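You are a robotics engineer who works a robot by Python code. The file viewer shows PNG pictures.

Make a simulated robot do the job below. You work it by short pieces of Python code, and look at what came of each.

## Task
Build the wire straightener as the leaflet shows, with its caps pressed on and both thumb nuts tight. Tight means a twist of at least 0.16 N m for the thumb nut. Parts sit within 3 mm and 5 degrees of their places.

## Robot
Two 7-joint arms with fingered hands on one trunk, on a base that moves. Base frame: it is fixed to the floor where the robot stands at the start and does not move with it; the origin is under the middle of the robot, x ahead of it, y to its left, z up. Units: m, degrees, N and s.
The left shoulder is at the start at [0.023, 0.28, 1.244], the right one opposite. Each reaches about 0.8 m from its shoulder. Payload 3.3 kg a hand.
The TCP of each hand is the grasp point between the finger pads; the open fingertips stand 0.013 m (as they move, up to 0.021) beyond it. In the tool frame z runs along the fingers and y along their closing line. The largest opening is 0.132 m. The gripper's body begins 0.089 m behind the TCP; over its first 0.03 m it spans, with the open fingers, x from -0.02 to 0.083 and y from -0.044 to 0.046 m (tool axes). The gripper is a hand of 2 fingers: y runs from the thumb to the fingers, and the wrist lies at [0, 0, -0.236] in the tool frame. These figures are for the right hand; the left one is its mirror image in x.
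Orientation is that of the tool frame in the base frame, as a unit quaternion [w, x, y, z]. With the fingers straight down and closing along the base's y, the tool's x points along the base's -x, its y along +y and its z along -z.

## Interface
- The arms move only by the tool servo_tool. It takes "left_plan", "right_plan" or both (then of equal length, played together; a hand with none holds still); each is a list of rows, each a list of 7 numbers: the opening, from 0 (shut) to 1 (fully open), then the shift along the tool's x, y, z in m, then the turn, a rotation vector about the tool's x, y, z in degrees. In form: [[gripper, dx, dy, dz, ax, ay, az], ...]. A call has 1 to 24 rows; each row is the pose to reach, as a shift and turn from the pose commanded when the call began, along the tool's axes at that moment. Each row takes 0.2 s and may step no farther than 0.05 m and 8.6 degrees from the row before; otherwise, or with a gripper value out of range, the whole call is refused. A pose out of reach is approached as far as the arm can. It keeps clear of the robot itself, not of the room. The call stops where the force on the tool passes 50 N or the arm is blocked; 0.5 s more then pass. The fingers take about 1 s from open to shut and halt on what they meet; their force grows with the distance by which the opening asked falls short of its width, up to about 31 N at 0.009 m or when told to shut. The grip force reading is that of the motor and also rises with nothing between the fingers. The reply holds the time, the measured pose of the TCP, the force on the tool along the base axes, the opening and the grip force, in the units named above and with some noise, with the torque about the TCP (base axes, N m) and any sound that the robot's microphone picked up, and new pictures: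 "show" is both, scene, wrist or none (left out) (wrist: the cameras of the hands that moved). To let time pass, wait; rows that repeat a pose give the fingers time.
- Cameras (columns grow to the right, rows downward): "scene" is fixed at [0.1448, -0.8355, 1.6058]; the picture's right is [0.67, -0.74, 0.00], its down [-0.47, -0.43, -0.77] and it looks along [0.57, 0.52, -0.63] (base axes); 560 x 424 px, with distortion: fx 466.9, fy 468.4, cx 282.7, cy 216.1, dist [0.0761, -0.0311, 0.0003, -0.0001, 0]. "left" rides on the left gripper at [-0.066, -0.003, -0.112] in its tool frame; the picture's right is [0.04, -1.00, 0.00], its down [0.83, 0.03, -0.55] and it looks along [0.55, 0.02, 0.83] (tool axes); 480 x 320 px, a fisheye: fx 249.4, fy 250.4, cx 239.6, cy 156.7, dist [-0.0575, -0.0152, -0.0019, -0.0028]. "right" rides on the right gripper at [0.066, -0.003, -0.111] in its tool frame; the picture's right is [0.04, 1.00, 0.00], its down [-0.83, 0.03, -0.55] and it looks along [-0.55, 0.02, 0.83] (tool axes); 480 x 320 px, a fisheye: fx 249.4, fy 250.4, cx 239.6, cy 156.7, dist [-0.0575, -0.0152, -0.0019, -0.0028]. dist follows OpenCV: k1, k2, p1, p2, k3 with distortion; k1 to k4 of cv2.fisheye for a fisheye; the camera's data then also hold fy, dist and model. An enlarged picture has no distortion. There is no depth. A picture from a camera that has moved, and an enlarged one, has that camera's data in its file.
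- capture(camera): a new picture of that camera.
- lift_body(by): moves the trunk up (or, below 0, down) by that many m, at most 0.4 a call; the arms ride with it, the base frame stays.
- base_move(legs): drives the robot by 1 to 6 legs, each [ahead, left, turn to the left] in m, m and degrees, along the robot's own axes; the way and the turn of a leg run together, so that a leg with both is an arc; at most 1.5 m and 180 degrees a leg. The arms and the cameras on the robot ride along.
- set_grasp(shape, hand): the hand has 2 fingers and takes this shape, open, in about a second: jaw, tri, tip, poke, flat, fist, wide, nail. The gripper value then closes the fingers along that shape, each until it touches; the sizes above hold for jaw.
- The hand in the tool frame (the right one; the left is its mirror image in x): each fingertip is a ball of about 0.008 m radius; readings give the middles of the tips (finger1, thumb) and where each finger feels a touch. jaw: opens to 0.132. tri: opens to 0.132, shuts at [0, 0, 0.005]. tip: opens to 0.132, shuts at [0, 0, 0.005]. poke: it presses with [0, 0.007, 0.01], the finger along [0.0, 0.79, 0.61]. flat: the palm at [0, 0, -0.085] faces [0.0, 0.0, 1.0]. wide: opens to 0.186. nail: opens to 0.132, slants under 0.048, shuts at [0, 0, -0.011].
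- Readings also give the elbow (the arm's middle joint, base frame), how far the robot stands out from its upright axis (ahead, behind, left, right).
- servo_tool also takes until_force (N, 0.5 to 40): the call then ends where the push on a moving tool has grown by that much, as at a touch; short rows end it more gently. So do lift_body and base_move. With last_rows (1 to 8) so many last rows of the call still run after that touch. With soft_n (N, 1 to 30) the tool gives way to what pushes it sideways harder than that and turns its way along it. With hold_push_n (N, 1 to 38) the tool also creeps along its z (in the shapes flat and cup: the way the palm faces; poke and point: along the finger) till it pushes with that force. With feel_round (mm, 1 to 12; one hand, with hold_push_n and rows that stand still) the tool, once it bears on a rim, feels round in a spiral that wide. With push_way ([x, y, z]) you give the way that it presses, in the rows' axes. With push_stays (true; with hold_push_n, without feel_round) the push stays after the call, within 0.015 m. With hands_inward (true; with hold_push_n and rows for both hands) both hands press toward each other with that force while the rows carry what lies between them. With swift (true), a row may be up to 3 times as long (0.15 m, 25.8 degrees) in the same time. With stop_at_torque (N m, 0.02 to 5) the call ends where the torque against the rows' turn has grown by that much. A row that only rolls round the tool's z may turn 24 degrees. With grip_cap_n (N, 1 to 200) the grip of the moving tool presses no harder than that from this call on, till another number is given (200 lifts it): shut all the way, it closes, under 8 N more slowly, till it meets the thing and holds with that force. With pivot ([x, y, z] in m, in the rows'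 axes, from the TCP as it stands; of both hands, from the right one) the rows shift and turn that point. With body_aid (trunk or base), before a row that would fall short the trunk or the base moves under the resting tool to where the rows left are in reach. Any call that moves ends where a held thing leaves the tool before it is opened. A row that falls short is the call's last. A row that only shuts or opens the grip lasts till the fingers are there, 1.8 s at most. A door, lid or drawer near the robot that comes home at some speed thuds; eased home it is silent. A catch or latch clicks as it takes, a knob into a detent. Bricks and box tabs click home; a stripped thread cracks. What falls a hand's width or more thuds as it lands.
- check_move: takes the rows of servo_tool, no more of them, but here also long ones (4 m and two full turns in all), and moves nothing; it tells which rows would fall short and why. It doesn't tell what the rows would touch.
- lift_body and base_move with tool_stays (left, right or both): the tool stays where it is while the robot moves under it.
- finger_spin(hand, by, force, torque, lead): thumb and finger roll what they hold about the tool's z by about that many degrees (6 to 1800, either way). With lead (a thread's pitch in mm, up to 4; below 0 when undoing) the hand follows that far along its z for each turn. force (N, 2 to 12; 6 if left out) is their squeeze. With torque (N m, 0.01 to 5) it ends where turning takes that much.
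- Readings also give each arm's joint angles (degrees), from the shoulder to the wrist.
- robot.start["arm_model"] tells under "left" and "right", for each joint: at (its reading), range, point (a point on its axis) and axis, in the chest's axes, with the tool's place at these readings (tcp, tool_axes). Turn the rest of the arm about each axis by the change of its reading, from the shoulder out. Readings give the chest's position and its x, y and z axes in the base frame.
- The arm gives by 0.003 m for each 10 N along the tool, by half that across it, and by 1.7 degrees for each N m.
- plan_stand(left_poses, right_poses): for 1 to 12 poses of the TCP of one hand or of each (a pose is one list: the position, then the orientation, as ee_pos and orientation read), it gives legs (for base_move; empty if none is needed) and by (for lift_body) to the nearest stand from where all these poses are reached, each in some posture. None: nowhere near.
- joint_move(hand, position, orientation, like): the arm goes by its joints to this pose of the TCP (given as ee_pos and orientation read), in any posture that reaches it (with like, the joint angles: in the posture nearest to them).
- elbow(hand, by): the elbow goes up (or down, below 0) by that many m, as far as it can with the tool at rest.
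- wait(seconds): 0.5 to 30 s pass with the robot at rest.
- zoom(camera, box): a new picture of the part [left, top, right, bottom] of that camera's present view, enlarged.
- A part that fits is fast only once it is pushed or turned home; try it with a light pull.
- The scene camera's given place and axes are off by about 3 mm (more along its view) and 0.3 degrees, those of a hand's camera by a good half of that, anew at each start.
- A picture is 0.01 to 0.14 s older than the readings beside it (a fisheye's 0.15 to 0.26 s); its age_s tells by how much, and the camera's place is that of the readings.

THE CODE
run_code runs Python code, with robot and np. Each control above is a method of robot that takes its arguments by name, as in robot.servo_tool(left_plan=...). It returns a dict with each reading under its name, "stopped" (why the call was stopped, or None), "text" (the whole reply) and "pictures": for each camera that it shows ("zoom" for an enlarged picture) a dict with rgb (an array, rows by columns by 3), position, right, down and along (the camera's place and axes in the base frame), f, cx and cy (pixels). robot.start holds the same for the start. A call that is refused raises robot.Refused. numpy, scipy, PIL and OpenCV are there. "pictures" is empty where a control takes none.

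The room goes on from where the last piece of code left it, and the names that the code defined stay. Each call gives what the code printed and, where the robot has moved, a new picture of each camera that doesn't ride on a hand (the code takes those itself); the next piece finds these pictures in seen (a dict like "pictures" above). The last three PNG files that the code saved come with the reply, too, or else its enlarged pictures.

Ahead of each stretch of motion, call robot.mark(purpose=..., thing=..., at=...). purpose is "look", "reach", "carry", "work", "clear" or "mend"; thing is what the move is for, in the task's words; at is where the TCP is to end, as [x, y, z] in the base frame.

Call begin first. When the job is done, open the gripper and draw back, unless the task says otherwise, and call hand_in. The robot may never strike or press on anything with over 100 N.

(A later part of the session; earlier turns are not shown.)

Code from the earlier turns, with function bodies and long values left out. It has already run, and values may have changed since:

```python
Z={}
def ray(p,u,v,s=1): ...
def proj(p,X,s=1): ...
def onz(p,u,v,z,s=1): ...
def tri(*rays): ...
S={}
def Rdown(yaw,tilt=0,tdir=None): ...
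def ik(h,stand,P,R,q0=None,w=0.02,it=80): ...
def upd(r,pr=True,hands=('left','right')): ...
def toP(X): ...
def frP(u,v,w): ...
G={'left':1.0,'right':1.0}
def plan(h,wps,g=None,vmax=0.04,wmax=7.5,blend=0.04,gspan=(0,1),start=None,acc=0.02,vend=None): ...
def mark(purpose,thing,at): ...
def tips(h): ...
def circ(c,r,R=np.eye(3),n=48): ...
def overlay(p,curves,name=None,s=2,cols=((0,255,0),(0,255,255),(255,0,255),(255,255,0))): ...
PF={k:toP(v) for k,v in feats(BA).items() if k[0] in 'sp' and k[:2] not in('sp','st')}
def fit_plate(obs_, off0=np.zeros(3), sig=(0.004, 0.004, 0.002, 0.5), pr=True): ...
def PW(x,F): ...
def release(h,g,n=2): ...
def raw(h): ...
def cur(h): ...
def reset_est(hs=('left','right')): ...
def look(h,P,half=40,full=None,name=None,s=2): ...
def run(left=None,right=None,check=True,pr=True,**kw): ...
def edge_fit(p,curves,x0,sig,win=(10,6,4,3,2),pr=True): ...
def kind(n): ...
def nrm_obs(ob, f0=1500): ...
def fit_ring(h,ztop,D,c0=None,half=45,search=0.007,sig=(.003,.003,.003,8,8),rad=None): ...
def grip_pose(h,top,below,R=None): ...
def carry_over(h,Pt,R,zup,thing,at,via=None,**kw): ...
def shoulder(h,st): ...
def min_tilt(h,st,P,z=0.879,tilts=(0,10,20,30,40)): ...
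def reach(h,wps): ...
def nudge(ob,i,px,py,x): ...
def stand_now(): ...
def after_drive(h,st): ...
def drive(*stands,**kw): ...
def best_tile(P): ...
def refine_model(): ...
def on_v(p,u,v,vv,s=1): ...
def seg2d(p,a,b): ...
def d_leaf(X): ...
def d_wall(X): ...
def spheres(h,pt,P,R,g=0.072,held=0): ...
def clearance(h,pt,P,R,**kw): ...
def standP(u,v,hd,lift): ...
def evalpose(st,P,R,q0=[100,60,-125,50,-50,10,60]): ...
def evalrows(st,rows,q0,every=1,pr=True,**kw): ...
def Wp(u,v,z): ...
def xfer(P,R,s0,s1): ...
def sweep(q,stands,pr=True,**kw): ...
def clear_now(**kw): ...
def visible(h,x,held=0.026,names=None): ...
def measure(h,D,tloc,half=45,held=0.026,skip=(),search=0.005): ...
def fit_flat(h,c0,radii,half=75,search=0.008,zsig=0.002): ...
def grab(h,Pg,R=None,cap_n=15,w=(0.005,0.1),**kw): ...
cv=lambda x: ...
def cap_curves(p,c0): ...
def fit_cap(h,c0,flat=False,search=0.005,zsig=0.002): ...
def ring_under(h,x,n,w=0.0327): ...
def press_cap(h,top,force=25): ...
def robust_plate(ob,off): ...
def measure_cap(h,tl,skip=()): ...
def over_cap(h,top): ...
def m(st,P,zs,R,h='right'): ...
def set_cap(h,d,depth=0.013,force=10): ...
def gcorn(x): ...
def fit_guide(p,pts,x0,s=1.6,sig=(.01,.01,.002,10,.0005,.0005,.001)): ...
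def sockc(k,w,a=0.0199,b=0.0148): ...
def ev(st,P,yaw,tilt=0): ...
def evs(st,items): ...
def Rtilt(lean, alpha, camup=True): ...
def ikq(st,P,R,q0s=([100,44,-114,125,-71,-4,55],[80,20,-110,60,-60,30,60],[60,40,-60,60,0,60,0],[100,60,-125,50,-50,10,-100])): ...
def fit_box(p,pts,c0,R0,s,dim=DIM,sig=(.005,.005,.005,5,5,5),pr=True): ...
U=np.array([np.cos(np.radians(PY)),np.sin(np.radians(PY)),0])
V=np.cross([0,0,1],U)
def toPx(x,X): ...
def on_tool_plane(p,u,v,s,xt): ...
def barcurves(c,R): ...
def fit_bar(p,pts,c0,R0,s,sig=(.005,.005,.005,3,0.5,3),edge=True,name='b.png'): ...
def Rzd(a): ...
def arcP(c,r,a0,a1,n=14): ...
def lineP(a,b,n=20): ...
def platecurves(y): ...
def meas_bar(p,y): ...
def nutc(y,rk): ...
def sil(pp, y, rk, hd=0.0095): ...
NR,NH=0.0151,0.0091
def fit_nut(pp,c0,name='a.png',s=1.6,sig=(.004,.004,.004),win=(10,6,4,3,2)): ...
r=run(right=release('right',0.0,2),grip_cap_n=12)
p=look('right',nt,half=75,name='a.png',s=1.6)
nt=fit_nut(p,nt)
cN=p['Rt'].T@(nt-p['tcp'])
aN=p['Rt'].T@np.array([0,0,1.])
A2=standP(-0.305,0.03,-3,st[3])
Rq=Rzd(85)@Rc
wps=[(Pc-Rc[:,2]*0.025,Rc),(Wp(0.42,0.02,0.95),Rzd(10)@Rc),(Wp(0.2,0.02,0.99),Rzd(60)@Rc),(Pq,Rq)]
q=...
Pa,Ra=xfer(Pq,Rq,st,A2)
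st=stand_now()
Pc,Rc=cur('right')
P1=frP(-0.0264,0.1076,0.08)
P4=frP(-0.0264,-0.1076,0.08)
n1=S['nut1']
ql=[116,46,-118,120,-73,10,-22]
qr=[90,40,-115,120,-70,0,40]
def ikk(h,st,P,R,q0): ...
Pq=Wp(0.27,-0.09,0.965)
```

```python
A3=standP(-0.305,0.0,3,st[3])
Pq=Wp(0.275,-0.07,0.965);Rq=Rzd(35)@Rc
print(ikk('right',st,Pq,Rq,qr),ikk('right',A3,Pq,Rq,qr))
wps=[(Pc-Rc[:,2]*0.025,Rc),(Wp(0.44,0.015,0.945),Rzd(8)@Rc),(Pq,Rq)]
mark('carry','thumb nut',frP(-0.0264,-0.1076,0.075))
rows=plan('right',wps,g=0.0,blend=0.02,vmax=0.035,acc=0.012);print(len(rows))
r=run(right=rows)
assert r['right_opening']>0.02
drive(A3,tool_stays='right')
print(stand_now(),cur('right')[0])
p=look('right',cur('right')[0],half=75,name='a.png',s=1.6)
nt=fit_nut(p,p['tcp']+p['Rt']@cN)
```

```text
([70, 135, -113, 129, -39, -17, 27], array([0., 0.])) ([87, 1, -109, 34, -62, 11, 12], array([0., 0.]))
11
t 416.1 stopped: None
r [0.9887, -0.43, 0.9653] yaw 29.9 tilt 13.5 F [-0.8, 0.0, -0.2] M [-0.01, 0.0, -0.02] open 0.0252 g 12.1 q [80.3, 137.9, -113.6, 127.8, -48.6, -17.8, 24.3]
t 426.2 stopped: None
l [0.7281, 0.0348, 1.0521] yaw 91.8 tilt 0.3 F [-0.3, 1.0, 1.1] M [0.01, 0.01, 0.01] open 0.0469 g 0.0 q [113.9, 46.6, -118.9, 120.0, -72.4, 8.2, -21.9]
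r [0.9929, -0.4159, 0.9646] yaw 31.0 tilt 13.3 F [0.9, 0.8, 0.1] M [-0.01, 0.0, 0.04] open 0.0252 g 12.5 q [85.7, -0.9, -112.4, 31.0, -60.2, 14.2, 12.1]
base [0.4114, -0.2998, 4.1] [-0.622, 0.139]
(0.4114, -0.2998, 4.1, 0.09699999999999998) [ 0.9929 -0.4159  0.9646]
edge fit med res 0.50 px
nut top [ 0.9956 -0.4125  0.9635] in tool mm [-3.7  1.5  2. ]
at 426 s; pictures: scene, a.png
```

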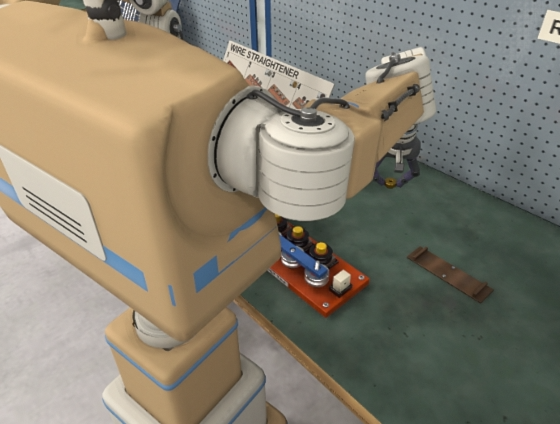

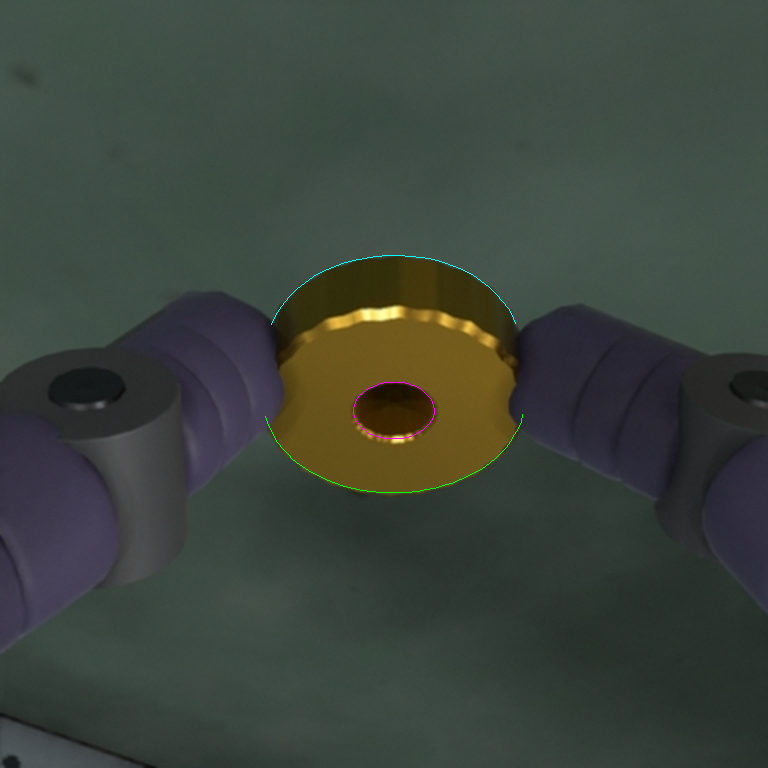

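```python
r_=robot.set_grasp(shape='tip',hand='left');G['left']=1.0
print(r_['left_shape'],r_['left_opening'],r_['right_opening'],r_['stopped'])
Pl,Rl=cur('left');Pr,Rr=cur('right')
Rv=Rdown(84.6)
Ph=np.array([n1[0],n1[1],0.897])
Rr2=Rzd(84.6-31.0)@Rr
Pr2=frP(-0.0264,-0.1076,0.060+0.02+0.014)+np.array([0.002,-0.002,0.001])-Rr2@np.array([-0.0025,0.001,0.0])
L=plan('left',[(Ph+[-0.01,0.002,0.05],Rv),(Ph,Rv)],g=0.34,gspan=(0.05,0.7),vmax=0.022,acc=0.01,blend=0.03)
Rr_=plan('right',[(Pr2+[0.05,0,0.008],Rr2),(Pr2,Rr2)],g=0.0,vmax=0.035,acc=0.012,blend=0.03)
print(len(L),len(Rr_),Pr2)
mark('reach','thumb nut',np.array([n1[0],n1[1],0.875]))
r=run(left=L,right=Rr_)
pl=look('left',np.array([n1[0],n1[1],0.872]),half=75,name='a.png',s=1.6); Z['N1a']=pl
pr=look('right',frP(-0.0264,-0.1076,0.06),half=120,name='b.png',s=1.8); Z['N2e']=pr
```

```text
tip 0.1266 0.0253 None
11 11 [ 0.6858 -0.4422  0.9753]
t 429.8 stopped: None
l [0.8263, 0.0154, 0.8973] yaw 84.6 tilt 0.1 F [0.0, 0.7, -0.3] M [0.0, -0.01, -0.01] open 0.0444 g 0.1 q [90.7, 25.6, -126.8, 77.2, -54.0, 7.9, -45.7]
r [0.6847, -0.4445, 0.9755] yaw 84.4 tilt 13.3 F [0.4, 0.6, -1.2] M [-0.01, 0.0, 0.01] open 0.0255 g 12.1 q [87.8, 34.5, -104.7, 134.9, -66.8, -16.9, 16.0]
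at 430 s; pictures: scene, a.png, b.png
```

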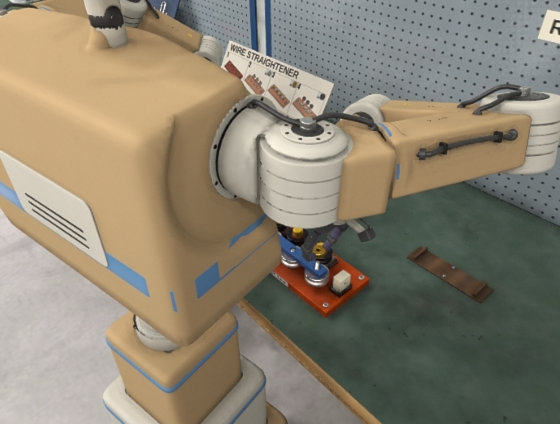

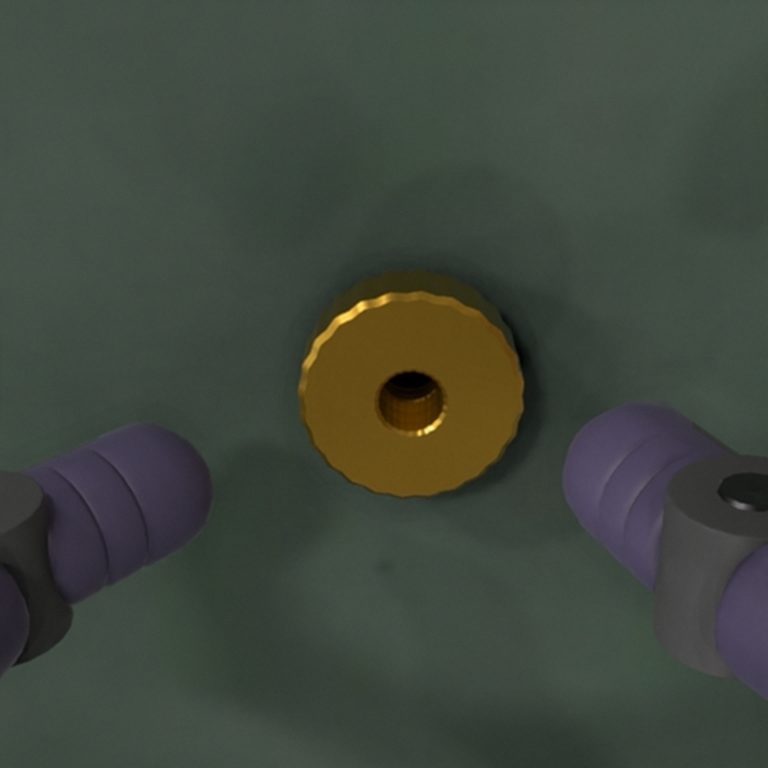

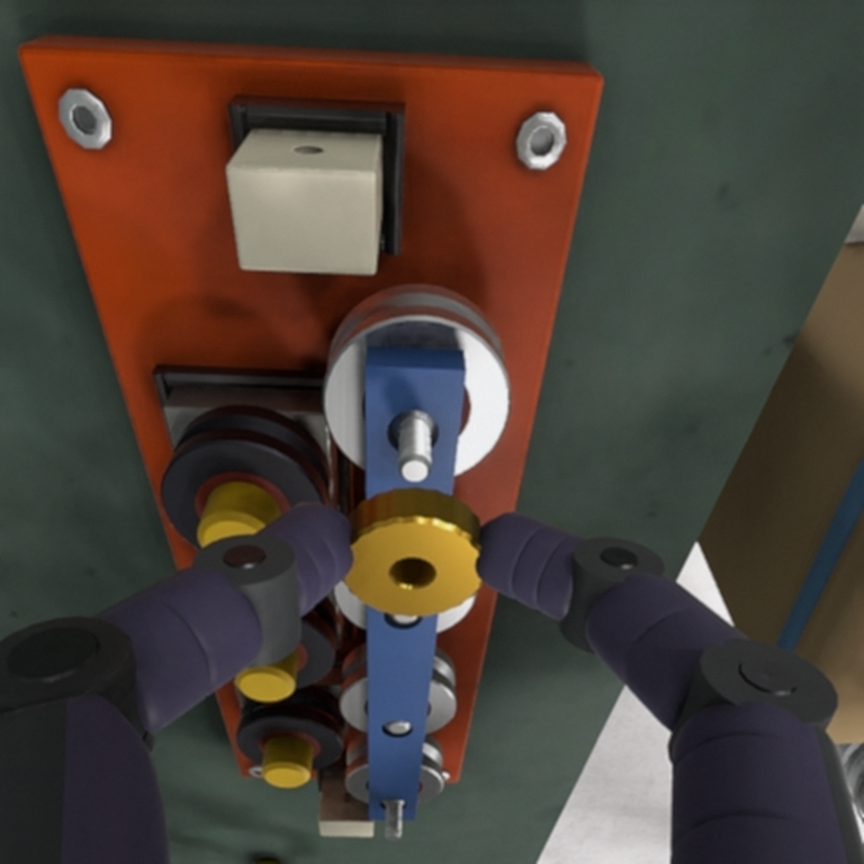

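```python
c=onz(pl,411,402,0.873,1.6)
n1t=fit_nut(pl,c)
Pg=n1t+[0,0,0.005-0.0035]
print(Pg)
mark('reach','thumb nut',Pg)
rows=plan('left',[(Pg+[0,0,0.012],Rv),(Pg,Rv)],g=0.32,vmax=0.008,acc=0.006,blend=0.004)
r=run(left=rows,until_force=3)
pl=look('left',n1t,half=75,name='a.png',s=1.6); Z['N1b']=pl
n1t=fit_nut(pl,n1t)
print('ball mid rel nut top',(np.mean(tips('left'),axis=0)-n1t)*1000, r['left_fingertips'])
```

```text
edge fit med res 0.34 px
nut top [0.8298 0.0163 0.8684] in tool mm [-0.7 -3.4 28.8]
[0.8298 0.0163 0.8699]
t 431.7 stopped: stopped in row 5 (left hand): the force on the tool changed by as much as was asked; the commanded pose now lies on the row's line, as far along as the tool got
l [0.8296, 0.016, 0.8743] yaw 84.6 tilt 0.1 F [-0.2, 0.1, 0.2] M [0.02, 0.01, 0.0] open 0.0431 g 0.0 q [87.1, 23.8, -127.5, 72.2, -51.8, 8.2, -47.6]
edge fit med res 0.31 px
nut top [0.8291 0.0156 0.8706] in tool mm [0.4 0.5 3.7]
ball mid rel nut top [ 0.8092  0.5574 -0.8913] [[-0.0002, 0.0291, 0.0054], [-0.0002, -0.0296, 0.0038]]
at 432 s; pictures: scene, a.png
```

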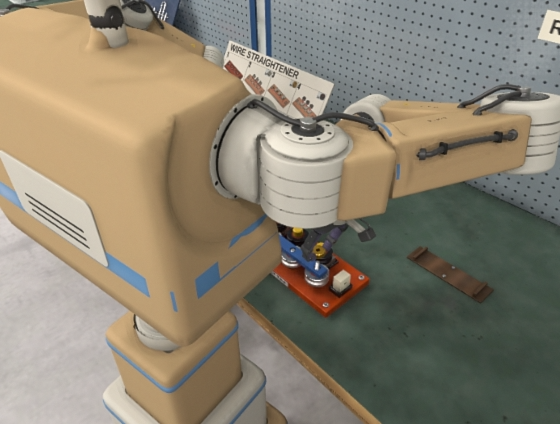

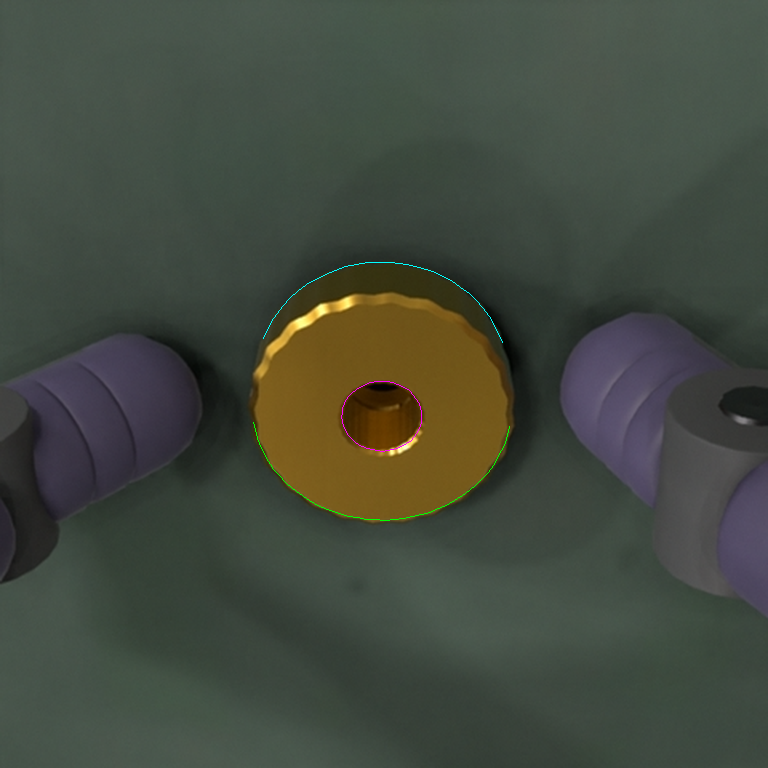

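```python
r=run(left=release('left',0.0,3),grip_cap_n=12)
print(r['left_fingertips'])
pl=look('left',n1t,half=75,name='a.png',s=1.6); Z['N1c']=pl
n1t=fit_nut(pl,n1t)
print('ball mid rel nut top',(np.mean(tips('left'),axis=0)-n1t)*1000)
```

```text
t 433.2 stopped: None
l [0.8296, 0.0159, 0.874] yaw 84.6 tilt 0.1 F [-0.3, 0.0, -0.5] M [0.0, 0.01, 0.0] open 0.026 g 12.1 q [87.1, 23.9, -127.5, 72.3, -51.7, 8.1, -47.6]
[[0.0011, 0.0192, 0.0054], [0.0006, -0.0208, 0.0037]]
edge fit med res 0.47 px
nut top [0.8292 0.0158 0.8709] in tool mm [0.2 0.4 3.4]
ball mid rel nut top [ 1.1312 -0.7482 -1.1979]
at 433 s; pictures: scene, a.png
```

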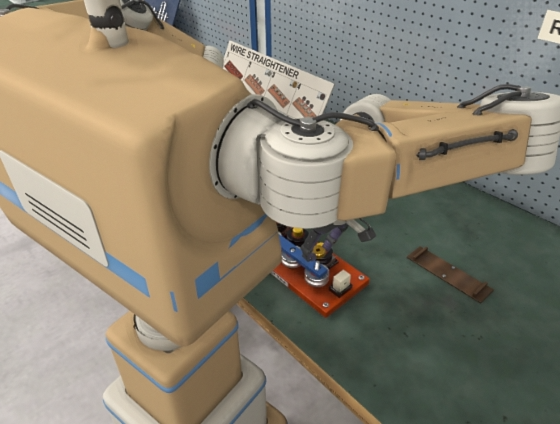

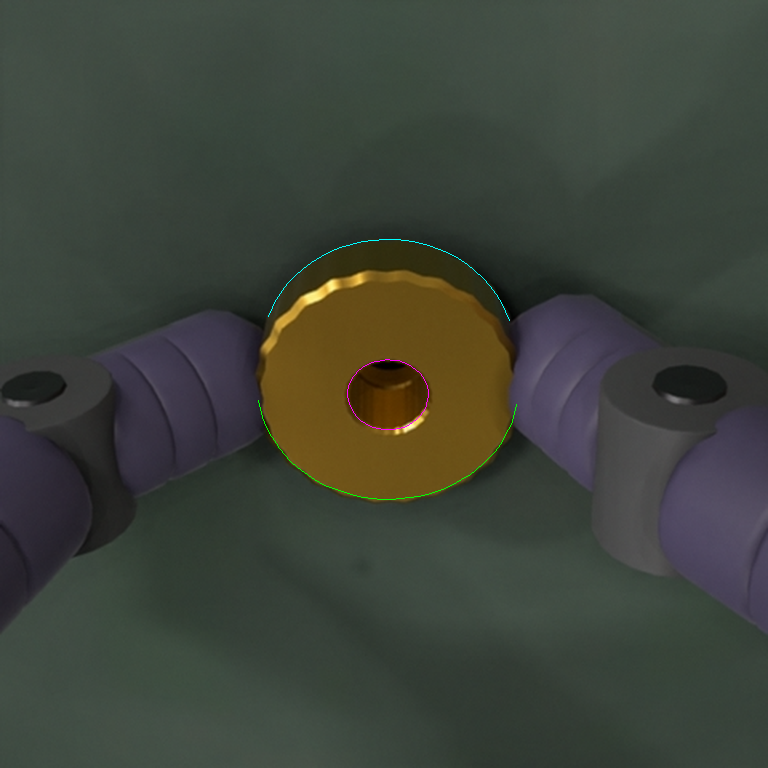

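```python
cL=pl['Rt'].T@(n1t-pl['tcp'])
Pl,Rl=cur('left')
topt=frP(-0.0262,0.1076,0.060+0.009+0.014)+np.array([0.002,-0.001,-0.002])
Pt=topt-Rv@cL
mark('carry','thumb nut',Pt-[0,0,0.01])
rows=plan('left',[(Pl+[0,0,0.03],Rl),(np.array([0.775,-0.09,0.955]),Rv),(Pt+[0.008,0.018,0.008],Rv),(Pt,Rv)],g=0.0,vmax=0.035,acc=0.012,blend=0.02);print(len(rows))
r=run(left=rows)
pl=look('left',frP(-0.0262,0.1076,0.06),half=125,name='a.png',s=1.8); Z['N1d']=pl
pr=look('right',frP(-0.0262,0.1076,0.066),half=30,name='b.png',s=1.6); Z['N1e']=pr
```

```text
11
t 436.6 stopped: None
l [0.7062, -0.2241, 0.9656] yaw 84.5 tilt 0.3 F [-0.5, 0.9, -1.5] M [-0.01, 0.01, 0.03] open 0.0257 g 11.4 q [92.1, -1.6, -109.7, 102.0, -70.3, -2.6, 3.1]
at 437 s; pictures: scene, a.png, b.png
```

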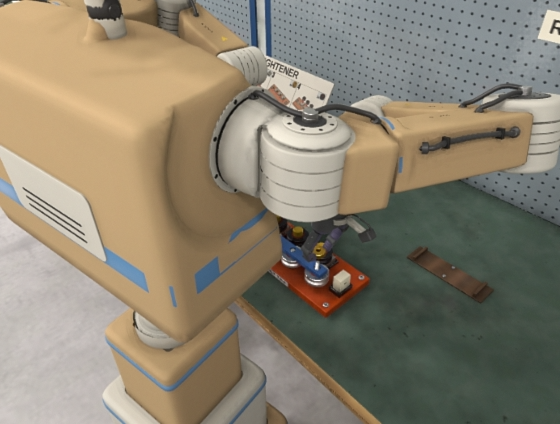

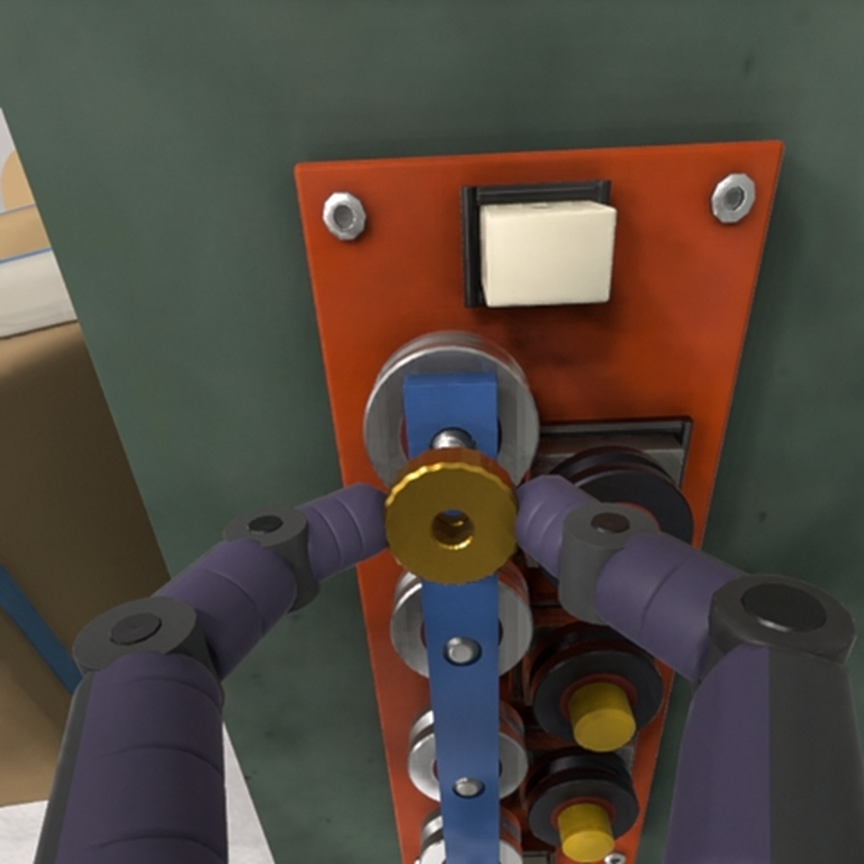

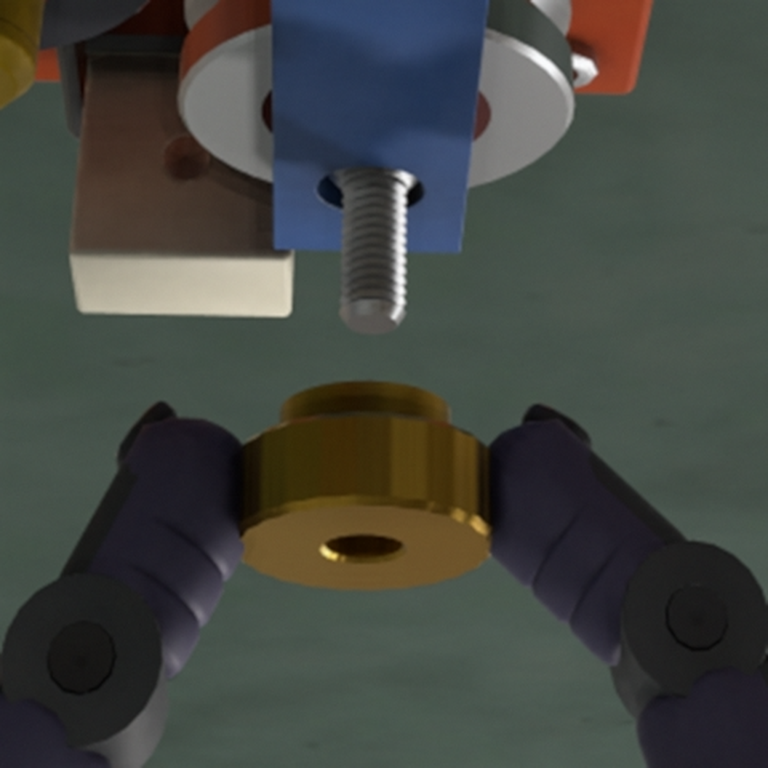

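```python
s=1.8
def plate_ray(x,rayw):
    o,d=rayw;o2=toPx(x,o);return o2,toPx(x,o+d)-o2
obs=[(pl,PF['sFL'],344,216,s),(pl,PF['sBL'],733,198,s),(pl,PF['p2'],460,650,s),(pl,PF['p3'],468,787,s),(pl,np.array([-0.0665,0.1745,-0.002]),295,164,s),(pl,np.array([0.0665,0.1745,-0.002]),785,141,s)]
xL=fit_plate(obs,np.array([0.002,-0.001,-0.002]))
pr0=Z['N2e']
obs=[(pr0,PF['sFR'],541,140,s),(pr0,PF['sBR'],85,118,s),(pr0,PF['p4'],414,469,s),(pr0,PF['p2'],398,727,s),(pr,PF['p1'],373,317,1.6)]
xR=fit_plate(obs,np.array([0.002,-0.002,0.001]))
nL=fit_nut(pl,pl['tcp']+pl['Rt']@cL,s=s,name='a.png')
print('left cam only',toPx(xL,nL)-PF['p1'])
# right camera: shift so that the stud tip matches exactly
o,d=ray(pr,373,317,1.6);T=PW(xR,PF['p1']);sh=(o+d*((T-o)@d)/(d@d))-T
xR2=xR.copy();xR2[:3]+=sh;print(sh)
nR=edge_fit(pr,lambda y:sil(pr,y,NR,NH)[:2],PW(xR2,toPx(xL,nL)),np.array([.003,.003,.003]),win=(14,8,4,3,2))
print('right cam only',toPx(xR2,nR)-PF['p1'])
X,res=tri(plate_ray(xL,(pl['position'],(nL-pl['position'])/np.linalg.norm(nL-pl['position']))),plate_ray(xR2,(pr['position'],(nR-pr['position'])/np.linalg.norm(nR-pr['position']))))
print('tri',X-PF['p1'],res)
Xw=PW(xR2,X)
overlay(pr,sil(pr,Xw,NR,NH)+[circ(Xw-[0,0,0.014],0.0102),circ(PW(xR2,PF['p1']),0.003)],'b.png',s=1.6)
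im=pr['rgb'].astype(float).mean(2)
ws=np.linspace(0.047,0.0575,200)
uv=np.array([np.ravel(proj(pr,PW(xR2,PF['p1']*[1,1,0]+[0,-0.004,w]),1)) for w in ws])
from scipy.ndimage import map_coordinates
sg=sum(map_coordinates(im,[uv[:,1],uv[:,0]+k],order=1) for k in range(-6,7));sg=sg-np.polyval(np.polyfit(ws,sg,3),ws)
pp=np.linspace(0.0008,0.003,400);print('pitch',pp[np.argmax([abs(np.sum(sg*np.exp(2j*np.pi*ws/q_))) for q_ in pp])])
```

```text
plate off mm [ 1.6757 -0.7974 -3.3531] dyaw -0.08 res px [ 1.   0.6  0.1  0.4 -0.2  1.  -0.6 -0.5 -0.3 -0.1 -0.2 -1.2]
plate off mm [ 1.2342 -3.5757  2.8178] dyaw -0.06 res px [ 1.2 -0.  -2.3  0.1  0.8  2.4  1.6  1.5 -0.3 -1.7]
edge fit med res 0.25 px
nut top [ 0.7053 -0.2246  0.9616] in tool mm [0.5 0.7 3.8]
left cam only [ 0.0001 -0.0003  0.0242]
[-0.      0.0001  0.0002]
edge fit med res 0.47 px
right cam only [0.0003 0.0003 0.026 ]
tri [0.0002 0.0006 0.0259] [0.08, 0.08]
pitch 0.0012466165413533834
at 437 s; pictures: a.png, b.png
```

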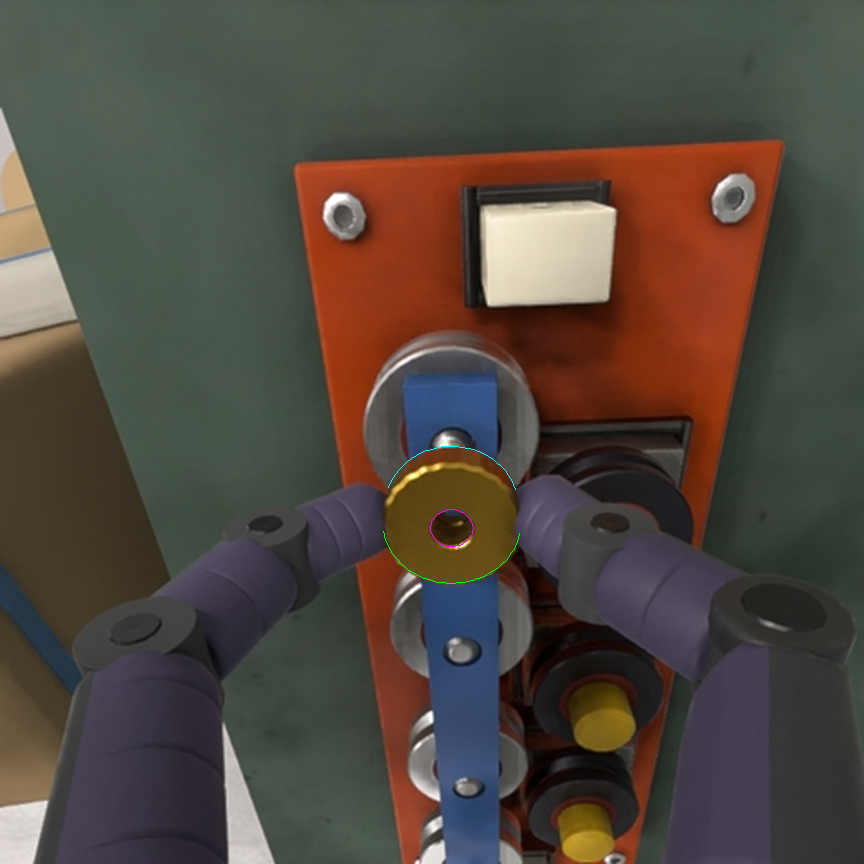

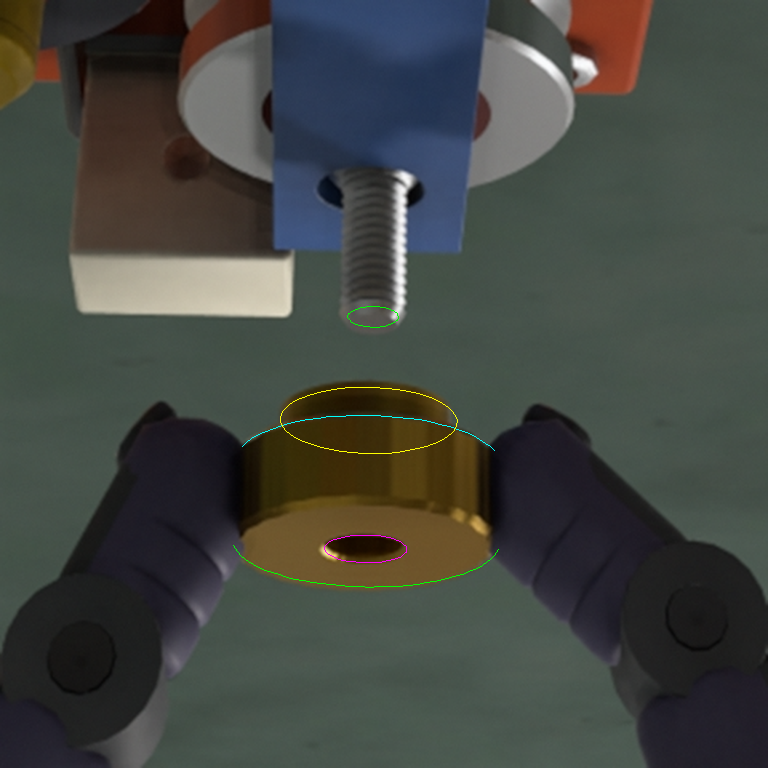

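```python
Pl,Rl=cur('left')
lat=-U*0.0004-V*0.0003
r=run(left=plan('left',[(Pl+lat+[0,0,-0.0085],Rl)],g=0.0,vmax=0.005,acc=0.005))
def meas_left(prev):
    global pl,pr,xL,xR2
    pl=look('left',frP(-0.0262,0.1076,0.06),half=125,name='a.png',s=1.8)
    pr=look('right',frP(-0.0262,0.1076,0.060),half=26,name='b.png',s=1.6)
    return
meas_left(None)
```

```text
t 437.7 stopped: None
l [0.7056, -0.2243, 0.9577] yaw 84.5 tilt 0.3 F [-0.1, -0.2, -0.8] M [0.03, -0.01, 0.02] open 0.0257 g 11.8 q [91.0, -1.9, -110.5, 101.3, -69.7, -3.6, 2.7]
at 438 s; pictures: scene, a.png, b.png
```

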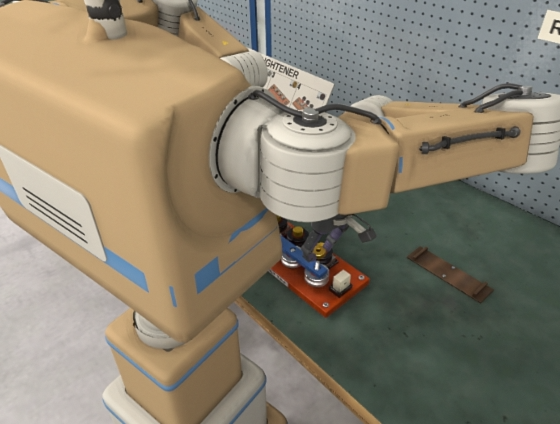

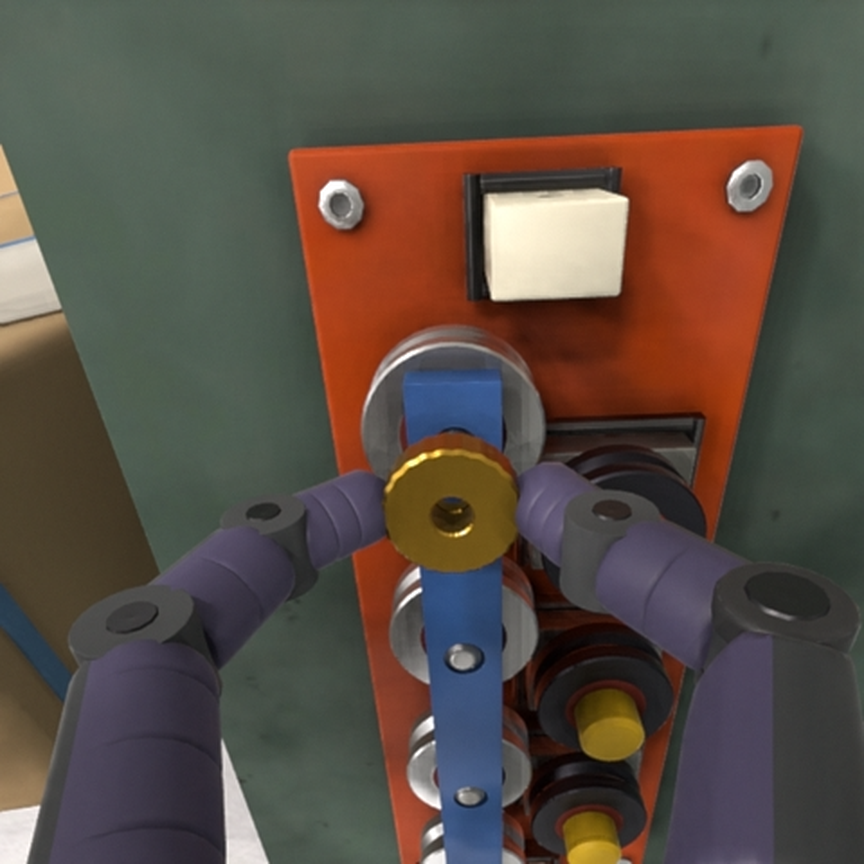

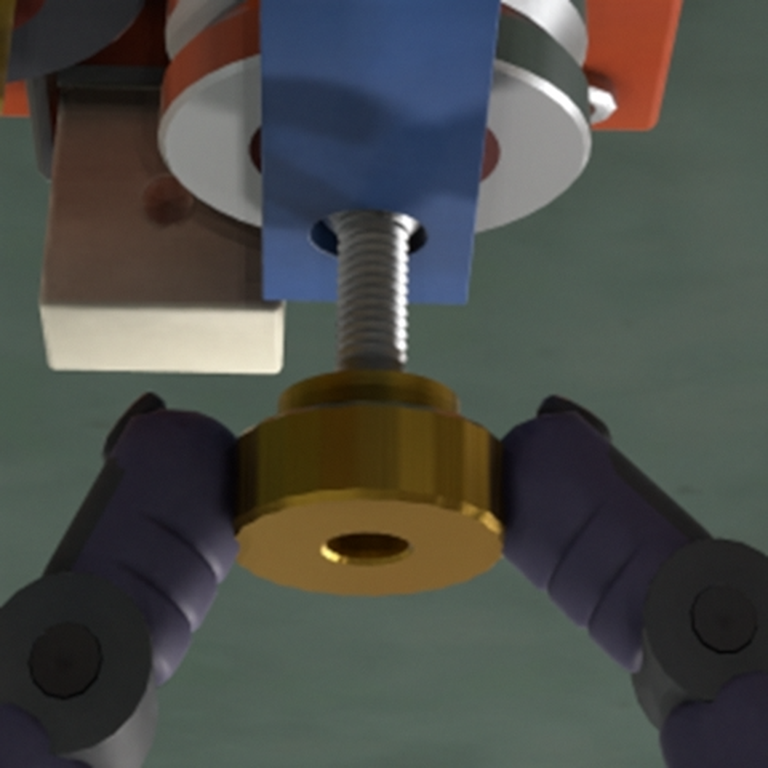

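```python
obs=[(pl,PF['sFL'],341,205,s),(pl,PF['sBL'],750,186,s),(pl,PF['p2'],463,657,s),(pl,PF['p3'],470,797,s),(pl,np.array([-0.0665,0.1745,-0.002]),289,150,s),(pl,np.array([0.0665,0.1745,-0.002]),804,125,s)]
xL=fit_plate(obs,np.array([0.002,-0.001,-0.003]))
nL=fit_nut(pl,pl['tcp']+pl['Rt']@cL,s=s,name='a.png')
print('left cam only',toPx(xL,nL)-PF['p1'])
nR=edge_fit(pr,lambda y:sil(pr,y,NR,NH)[:2],PW(xR2,toPx(xL,nL)+[0,0.001,0.0017]),np.array([.003,.003,.003]),win=(14,8,4,3,2))
X,res=tri(plate_ray(xL,(pl['position'],(nL-pl['position'])/np.linalg.norm(nL-pl['position']))),plate_ray(xR2,(pr['position'],(nR-pr['position'])/np.linalg.norm(nR-pr['position']))))
print('tri',X-PF['p1'],res)
```

```text
plate off mm [ 1.9196 -1.6106 -3.3526] dyaw -0.08 res px [ 0.7  0.3 -0.3  0.  -0.6  1.2 -0.  -1.2 -0.3  0.1  0.4 -0.5]
edge fit med res 0.29 px
nut top [ 0.7049 -0.2246  0.9536] in tool mm [0.3 0.7 3.6]
left cam only [-0.0006  0.0004  0.0162]
edge fit med res 0.38 px
tri [-0.0002  0.0014  0.0179] [0.39, 0.39]
at 438 s; pictures: a.png
```

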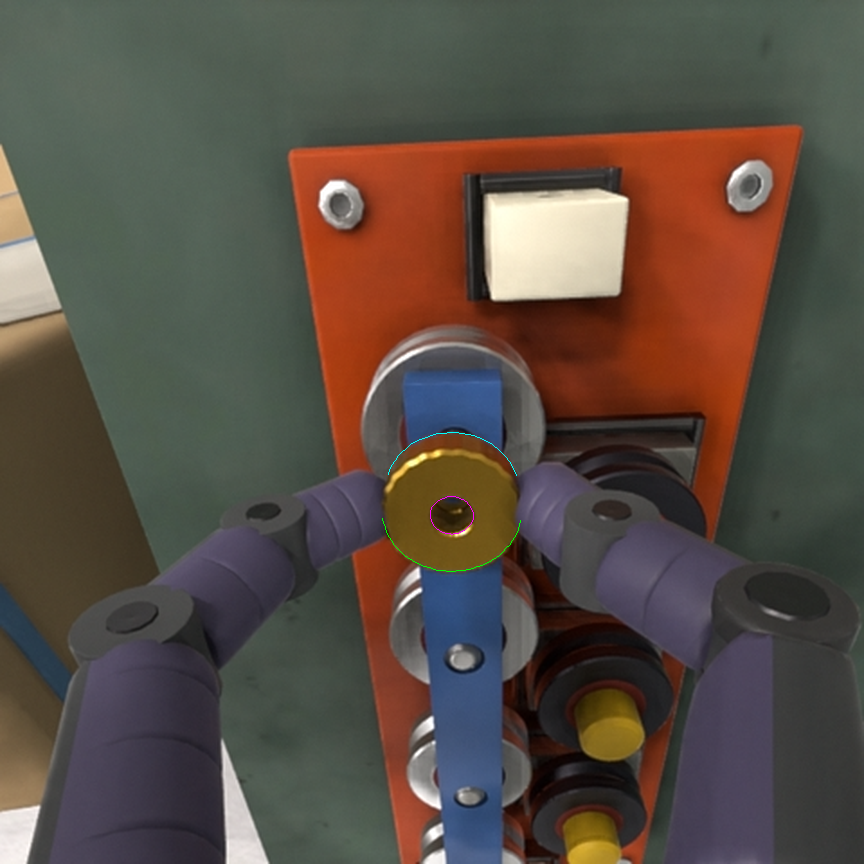

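```python
Pl,Rl=cur('left')
lat=U*0.0002-V*0.001
r=run(left=plan('left',[(Pl+lat+[0,0,-0.001],Rl),(Pl+lat+[0,0,-0.014],Rl)],g=0.0,vmax=0.002,acc=0.002,blend=0.0005),until_force=3)
print('went',(raw('left')[0]-Pl)*1000, r['text'][:300])
meas_left(None)
```

```text
t 440.4 stopped: stopped in row 9 (left hand): the force on the tool changed by as much as was asked; the commanded pose now lies on the row's line, as far along as the tool got
l [0.7057, -0.2242, 0.9432] yaw 84.5 tilt 0.2 F [-0.9, 1.0, 1.6] M [0.01, 0.03, -0.02] open 0.0257 g 11.5 q [89.1, -2.4, -111.9, 99.1, -68.6, -4.8, 1.1]
went [  0.1069   0.1919 -13.9717] clock: 440.4
left_ee_pos: [0.7057, -0.2242, 0.9432]
left_orientation: [0.001, -0.672, 0.74, -0.001]
left_wrist_force: [-0.9, 1.0, 1.6]
left_ft_torque: [0.01, 0.03, -0.02]
left_opening: 0.0257
left_grasp_force: 11.5
left_shape: tip
left_fingertips: [[0.0011, 0.0192, 0.0054], [0.0003, -0.02, 0.0036]]
at 440 s; pictures: scene, a.png, b.png
```

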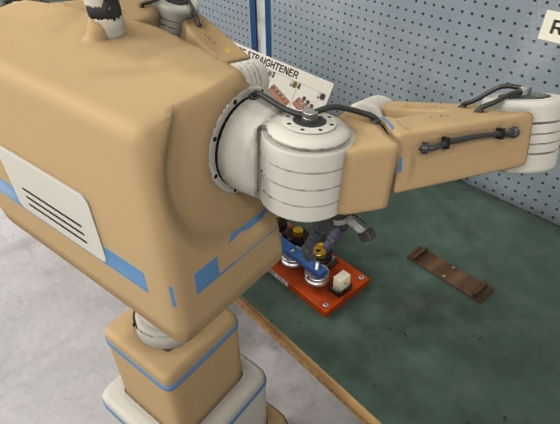

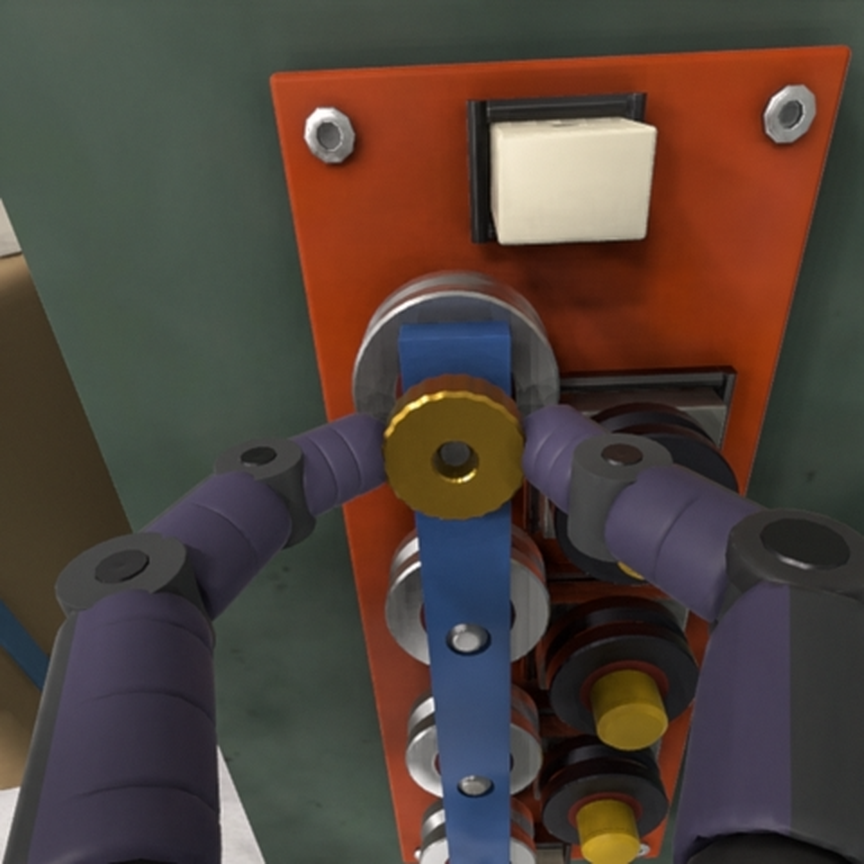

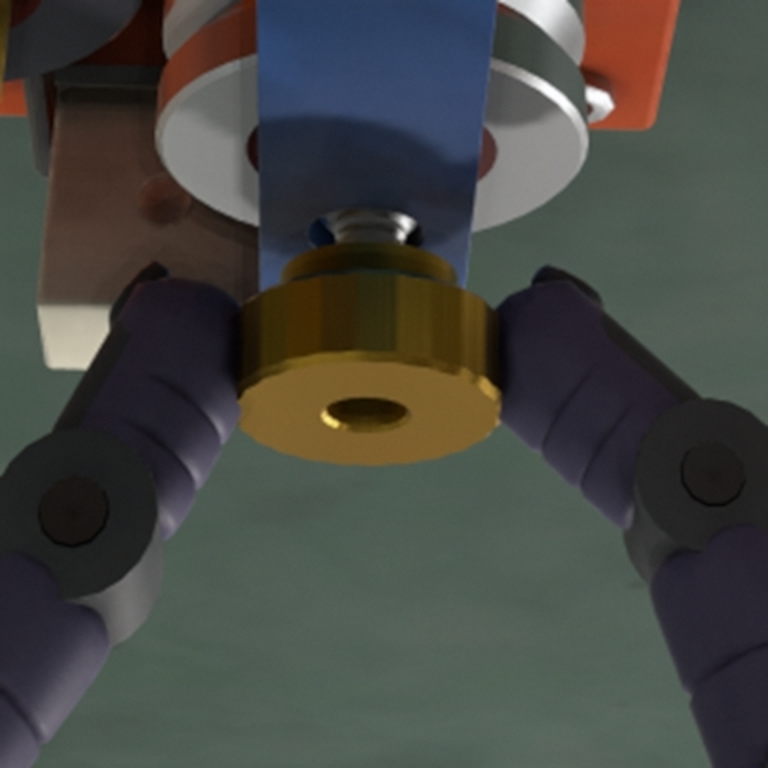

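```python
def nut_w_left():
    pr=look('right',frP(-0.0262,0.1076,0.060),half=26,name='b.png',s=1.6)
    return pr
nR=edge_fit(pr,lambda y:sil(pr,y,NR,NH)[:2],PW(xR2,PF['p1']+[0,0,0.004]),np.array([.001,.0002,.003]),win=(14,8,4,3,2))
print('nut top w',toPx(xR2,nR))
Pl,Rl=cur('left')
mark('work','thumb nut',Pl-[0,0,0.005])
r=robot.finger_spin(hand='left',by=1800,force=6,torque=0.22,lead=1.25)
print('\n'.join(l for l in r['text'].split('\n') if not l.startswith('right')))
reset_est() if reset_est.__code__.co_argcount==0 else None
meas_left(None)
```

```text
edge fit med res 0.29 px
nut top w [-0.0256  0.1076  0.0644]
clock: 509.2
left_ee_pos: [0.7057, -0.2258, 0.9393]
left_orientation: [0.0, 0.618, 0.786, 0.006]
left_wrist_force: [0.9, -0.4, -0.2]
left_mean force: [0.22, -0.38, -0.56]
left_ft_torque: [0.0, -0.02, -0.02]
left_opening: 0.036
left_grasp_force: 0.1
left_shape: tip
left_fingertips: [[-0.0003, 0.0266, 0.0055], [-0.0002, -0.0258, 0.004]]
left_joint angles: [91.2, -4.2, -115.8, 99.1, -64.9, -3.5, -158.2]
left_elbow: [0.7068, -0.0464, 1.3348]
trunk travel left (down, up): [-0.623, 0.138]
robot x, y, heading: [0.4114, -0.2998, 4.1]
stands out: [0.37, 0.301, 0.336, 0.489]
chest position: [0.4188, -0.3038, 1.3407]
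chest axes: [[0.9972, 0.0745, -0.0069], [-0.0745, 0.9972, 0.0011], [0.007, -0.0005, 1.0]]
fingers rolled: 1240.0
strokes: 8
at 509 s; pictures: scene, a.png, b.png
```

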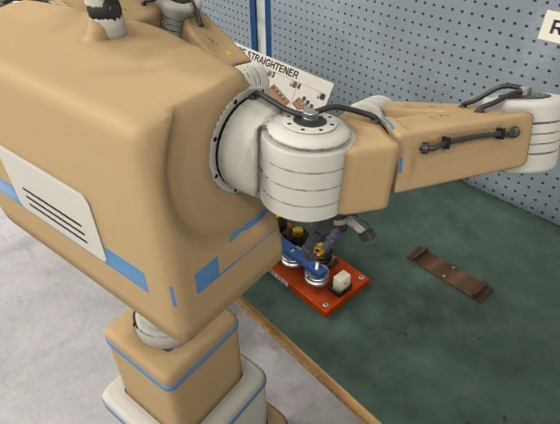

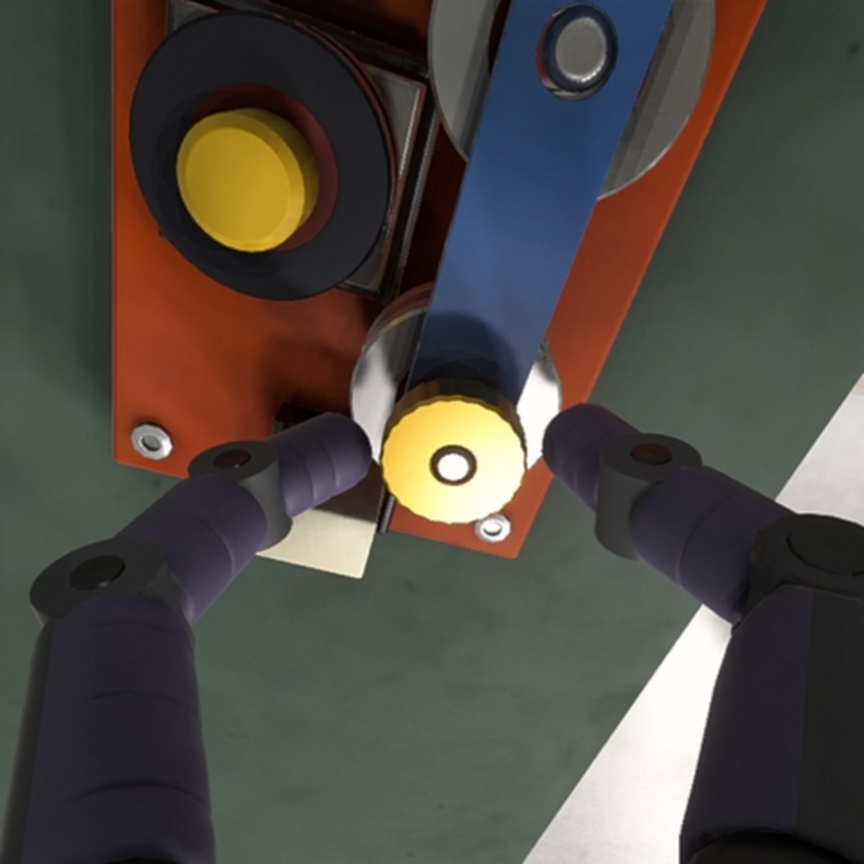

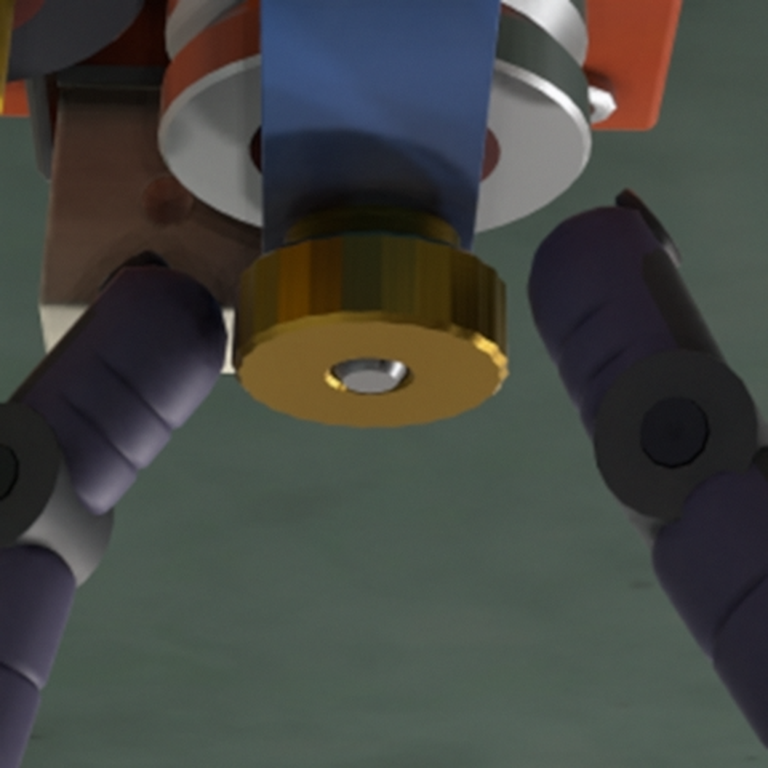

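```python
print(r['stopped']);print(r['text'])
print({k:v for k,v in r.items() if k not in('text','pictures') and not k.startswith(('left','right'))})
nR=edge_fit(pr,lambda y:sil(pr,y,NR,NH)[:2],PW(xR2,PF['p1']+[0,0,0.000]),np.array([.001,.0002,.003]),win=(14,8,4,3,2))
print('nut top w',toPx(xR2,nR))
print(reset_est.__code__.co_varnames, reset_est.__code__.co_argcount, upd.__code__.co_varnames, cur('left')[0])
```

```text
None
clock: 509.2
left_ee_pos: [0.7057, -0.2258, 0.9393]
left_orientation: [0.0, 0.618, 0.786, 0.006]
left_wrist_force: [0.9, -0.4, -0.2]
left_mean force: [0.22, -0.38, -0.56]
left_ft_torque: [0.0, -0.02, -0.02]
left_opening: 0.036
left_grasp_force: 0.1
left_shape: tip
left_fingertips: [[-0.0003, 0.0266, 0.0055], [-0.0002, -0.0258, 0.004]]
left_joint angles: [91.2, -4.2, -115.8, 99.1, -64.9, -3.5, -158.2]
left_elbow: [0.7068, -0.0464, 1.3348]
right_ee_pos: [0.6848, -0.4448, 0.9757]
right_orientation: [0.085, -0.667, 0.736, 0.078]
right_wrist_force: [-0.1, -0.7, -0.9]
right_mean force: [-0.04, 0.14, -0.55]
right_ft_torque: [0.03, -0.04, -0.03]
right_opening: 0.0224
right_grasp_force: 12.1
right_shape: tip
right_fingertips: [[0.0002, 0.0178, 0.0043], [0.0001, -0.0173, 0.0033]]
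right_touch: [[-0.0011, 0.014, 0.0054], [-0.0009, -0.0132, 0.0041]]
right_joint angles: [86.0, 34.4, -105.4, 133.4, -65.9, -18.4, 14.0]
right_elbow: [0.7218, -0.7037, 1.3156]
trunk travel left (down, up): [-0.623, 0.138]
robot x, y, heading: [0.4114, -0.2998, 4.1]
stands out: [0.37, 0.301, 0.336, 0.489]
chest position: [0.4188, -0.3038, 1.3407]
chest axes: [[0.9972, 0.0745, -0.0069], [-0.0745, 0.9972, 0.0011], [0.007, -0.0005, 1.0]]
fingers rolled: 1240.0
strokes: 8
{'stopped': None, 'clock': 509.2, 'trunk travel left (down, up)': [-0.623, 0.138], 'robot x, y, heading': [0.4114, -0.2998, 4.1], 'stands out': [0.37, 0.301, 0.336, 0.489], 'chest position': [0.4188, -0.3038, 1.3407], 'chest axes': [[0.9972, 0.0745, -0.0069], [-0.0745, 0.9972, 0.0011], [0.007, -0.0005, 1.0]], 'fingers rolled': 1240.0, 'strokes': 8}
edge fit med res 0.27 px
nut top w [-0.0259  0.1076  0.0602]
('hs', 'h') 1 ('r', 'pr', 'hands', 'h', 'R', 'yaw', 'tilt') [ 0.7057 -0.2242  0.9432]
at 509 s; pictures: none, as the robot has not moved
```

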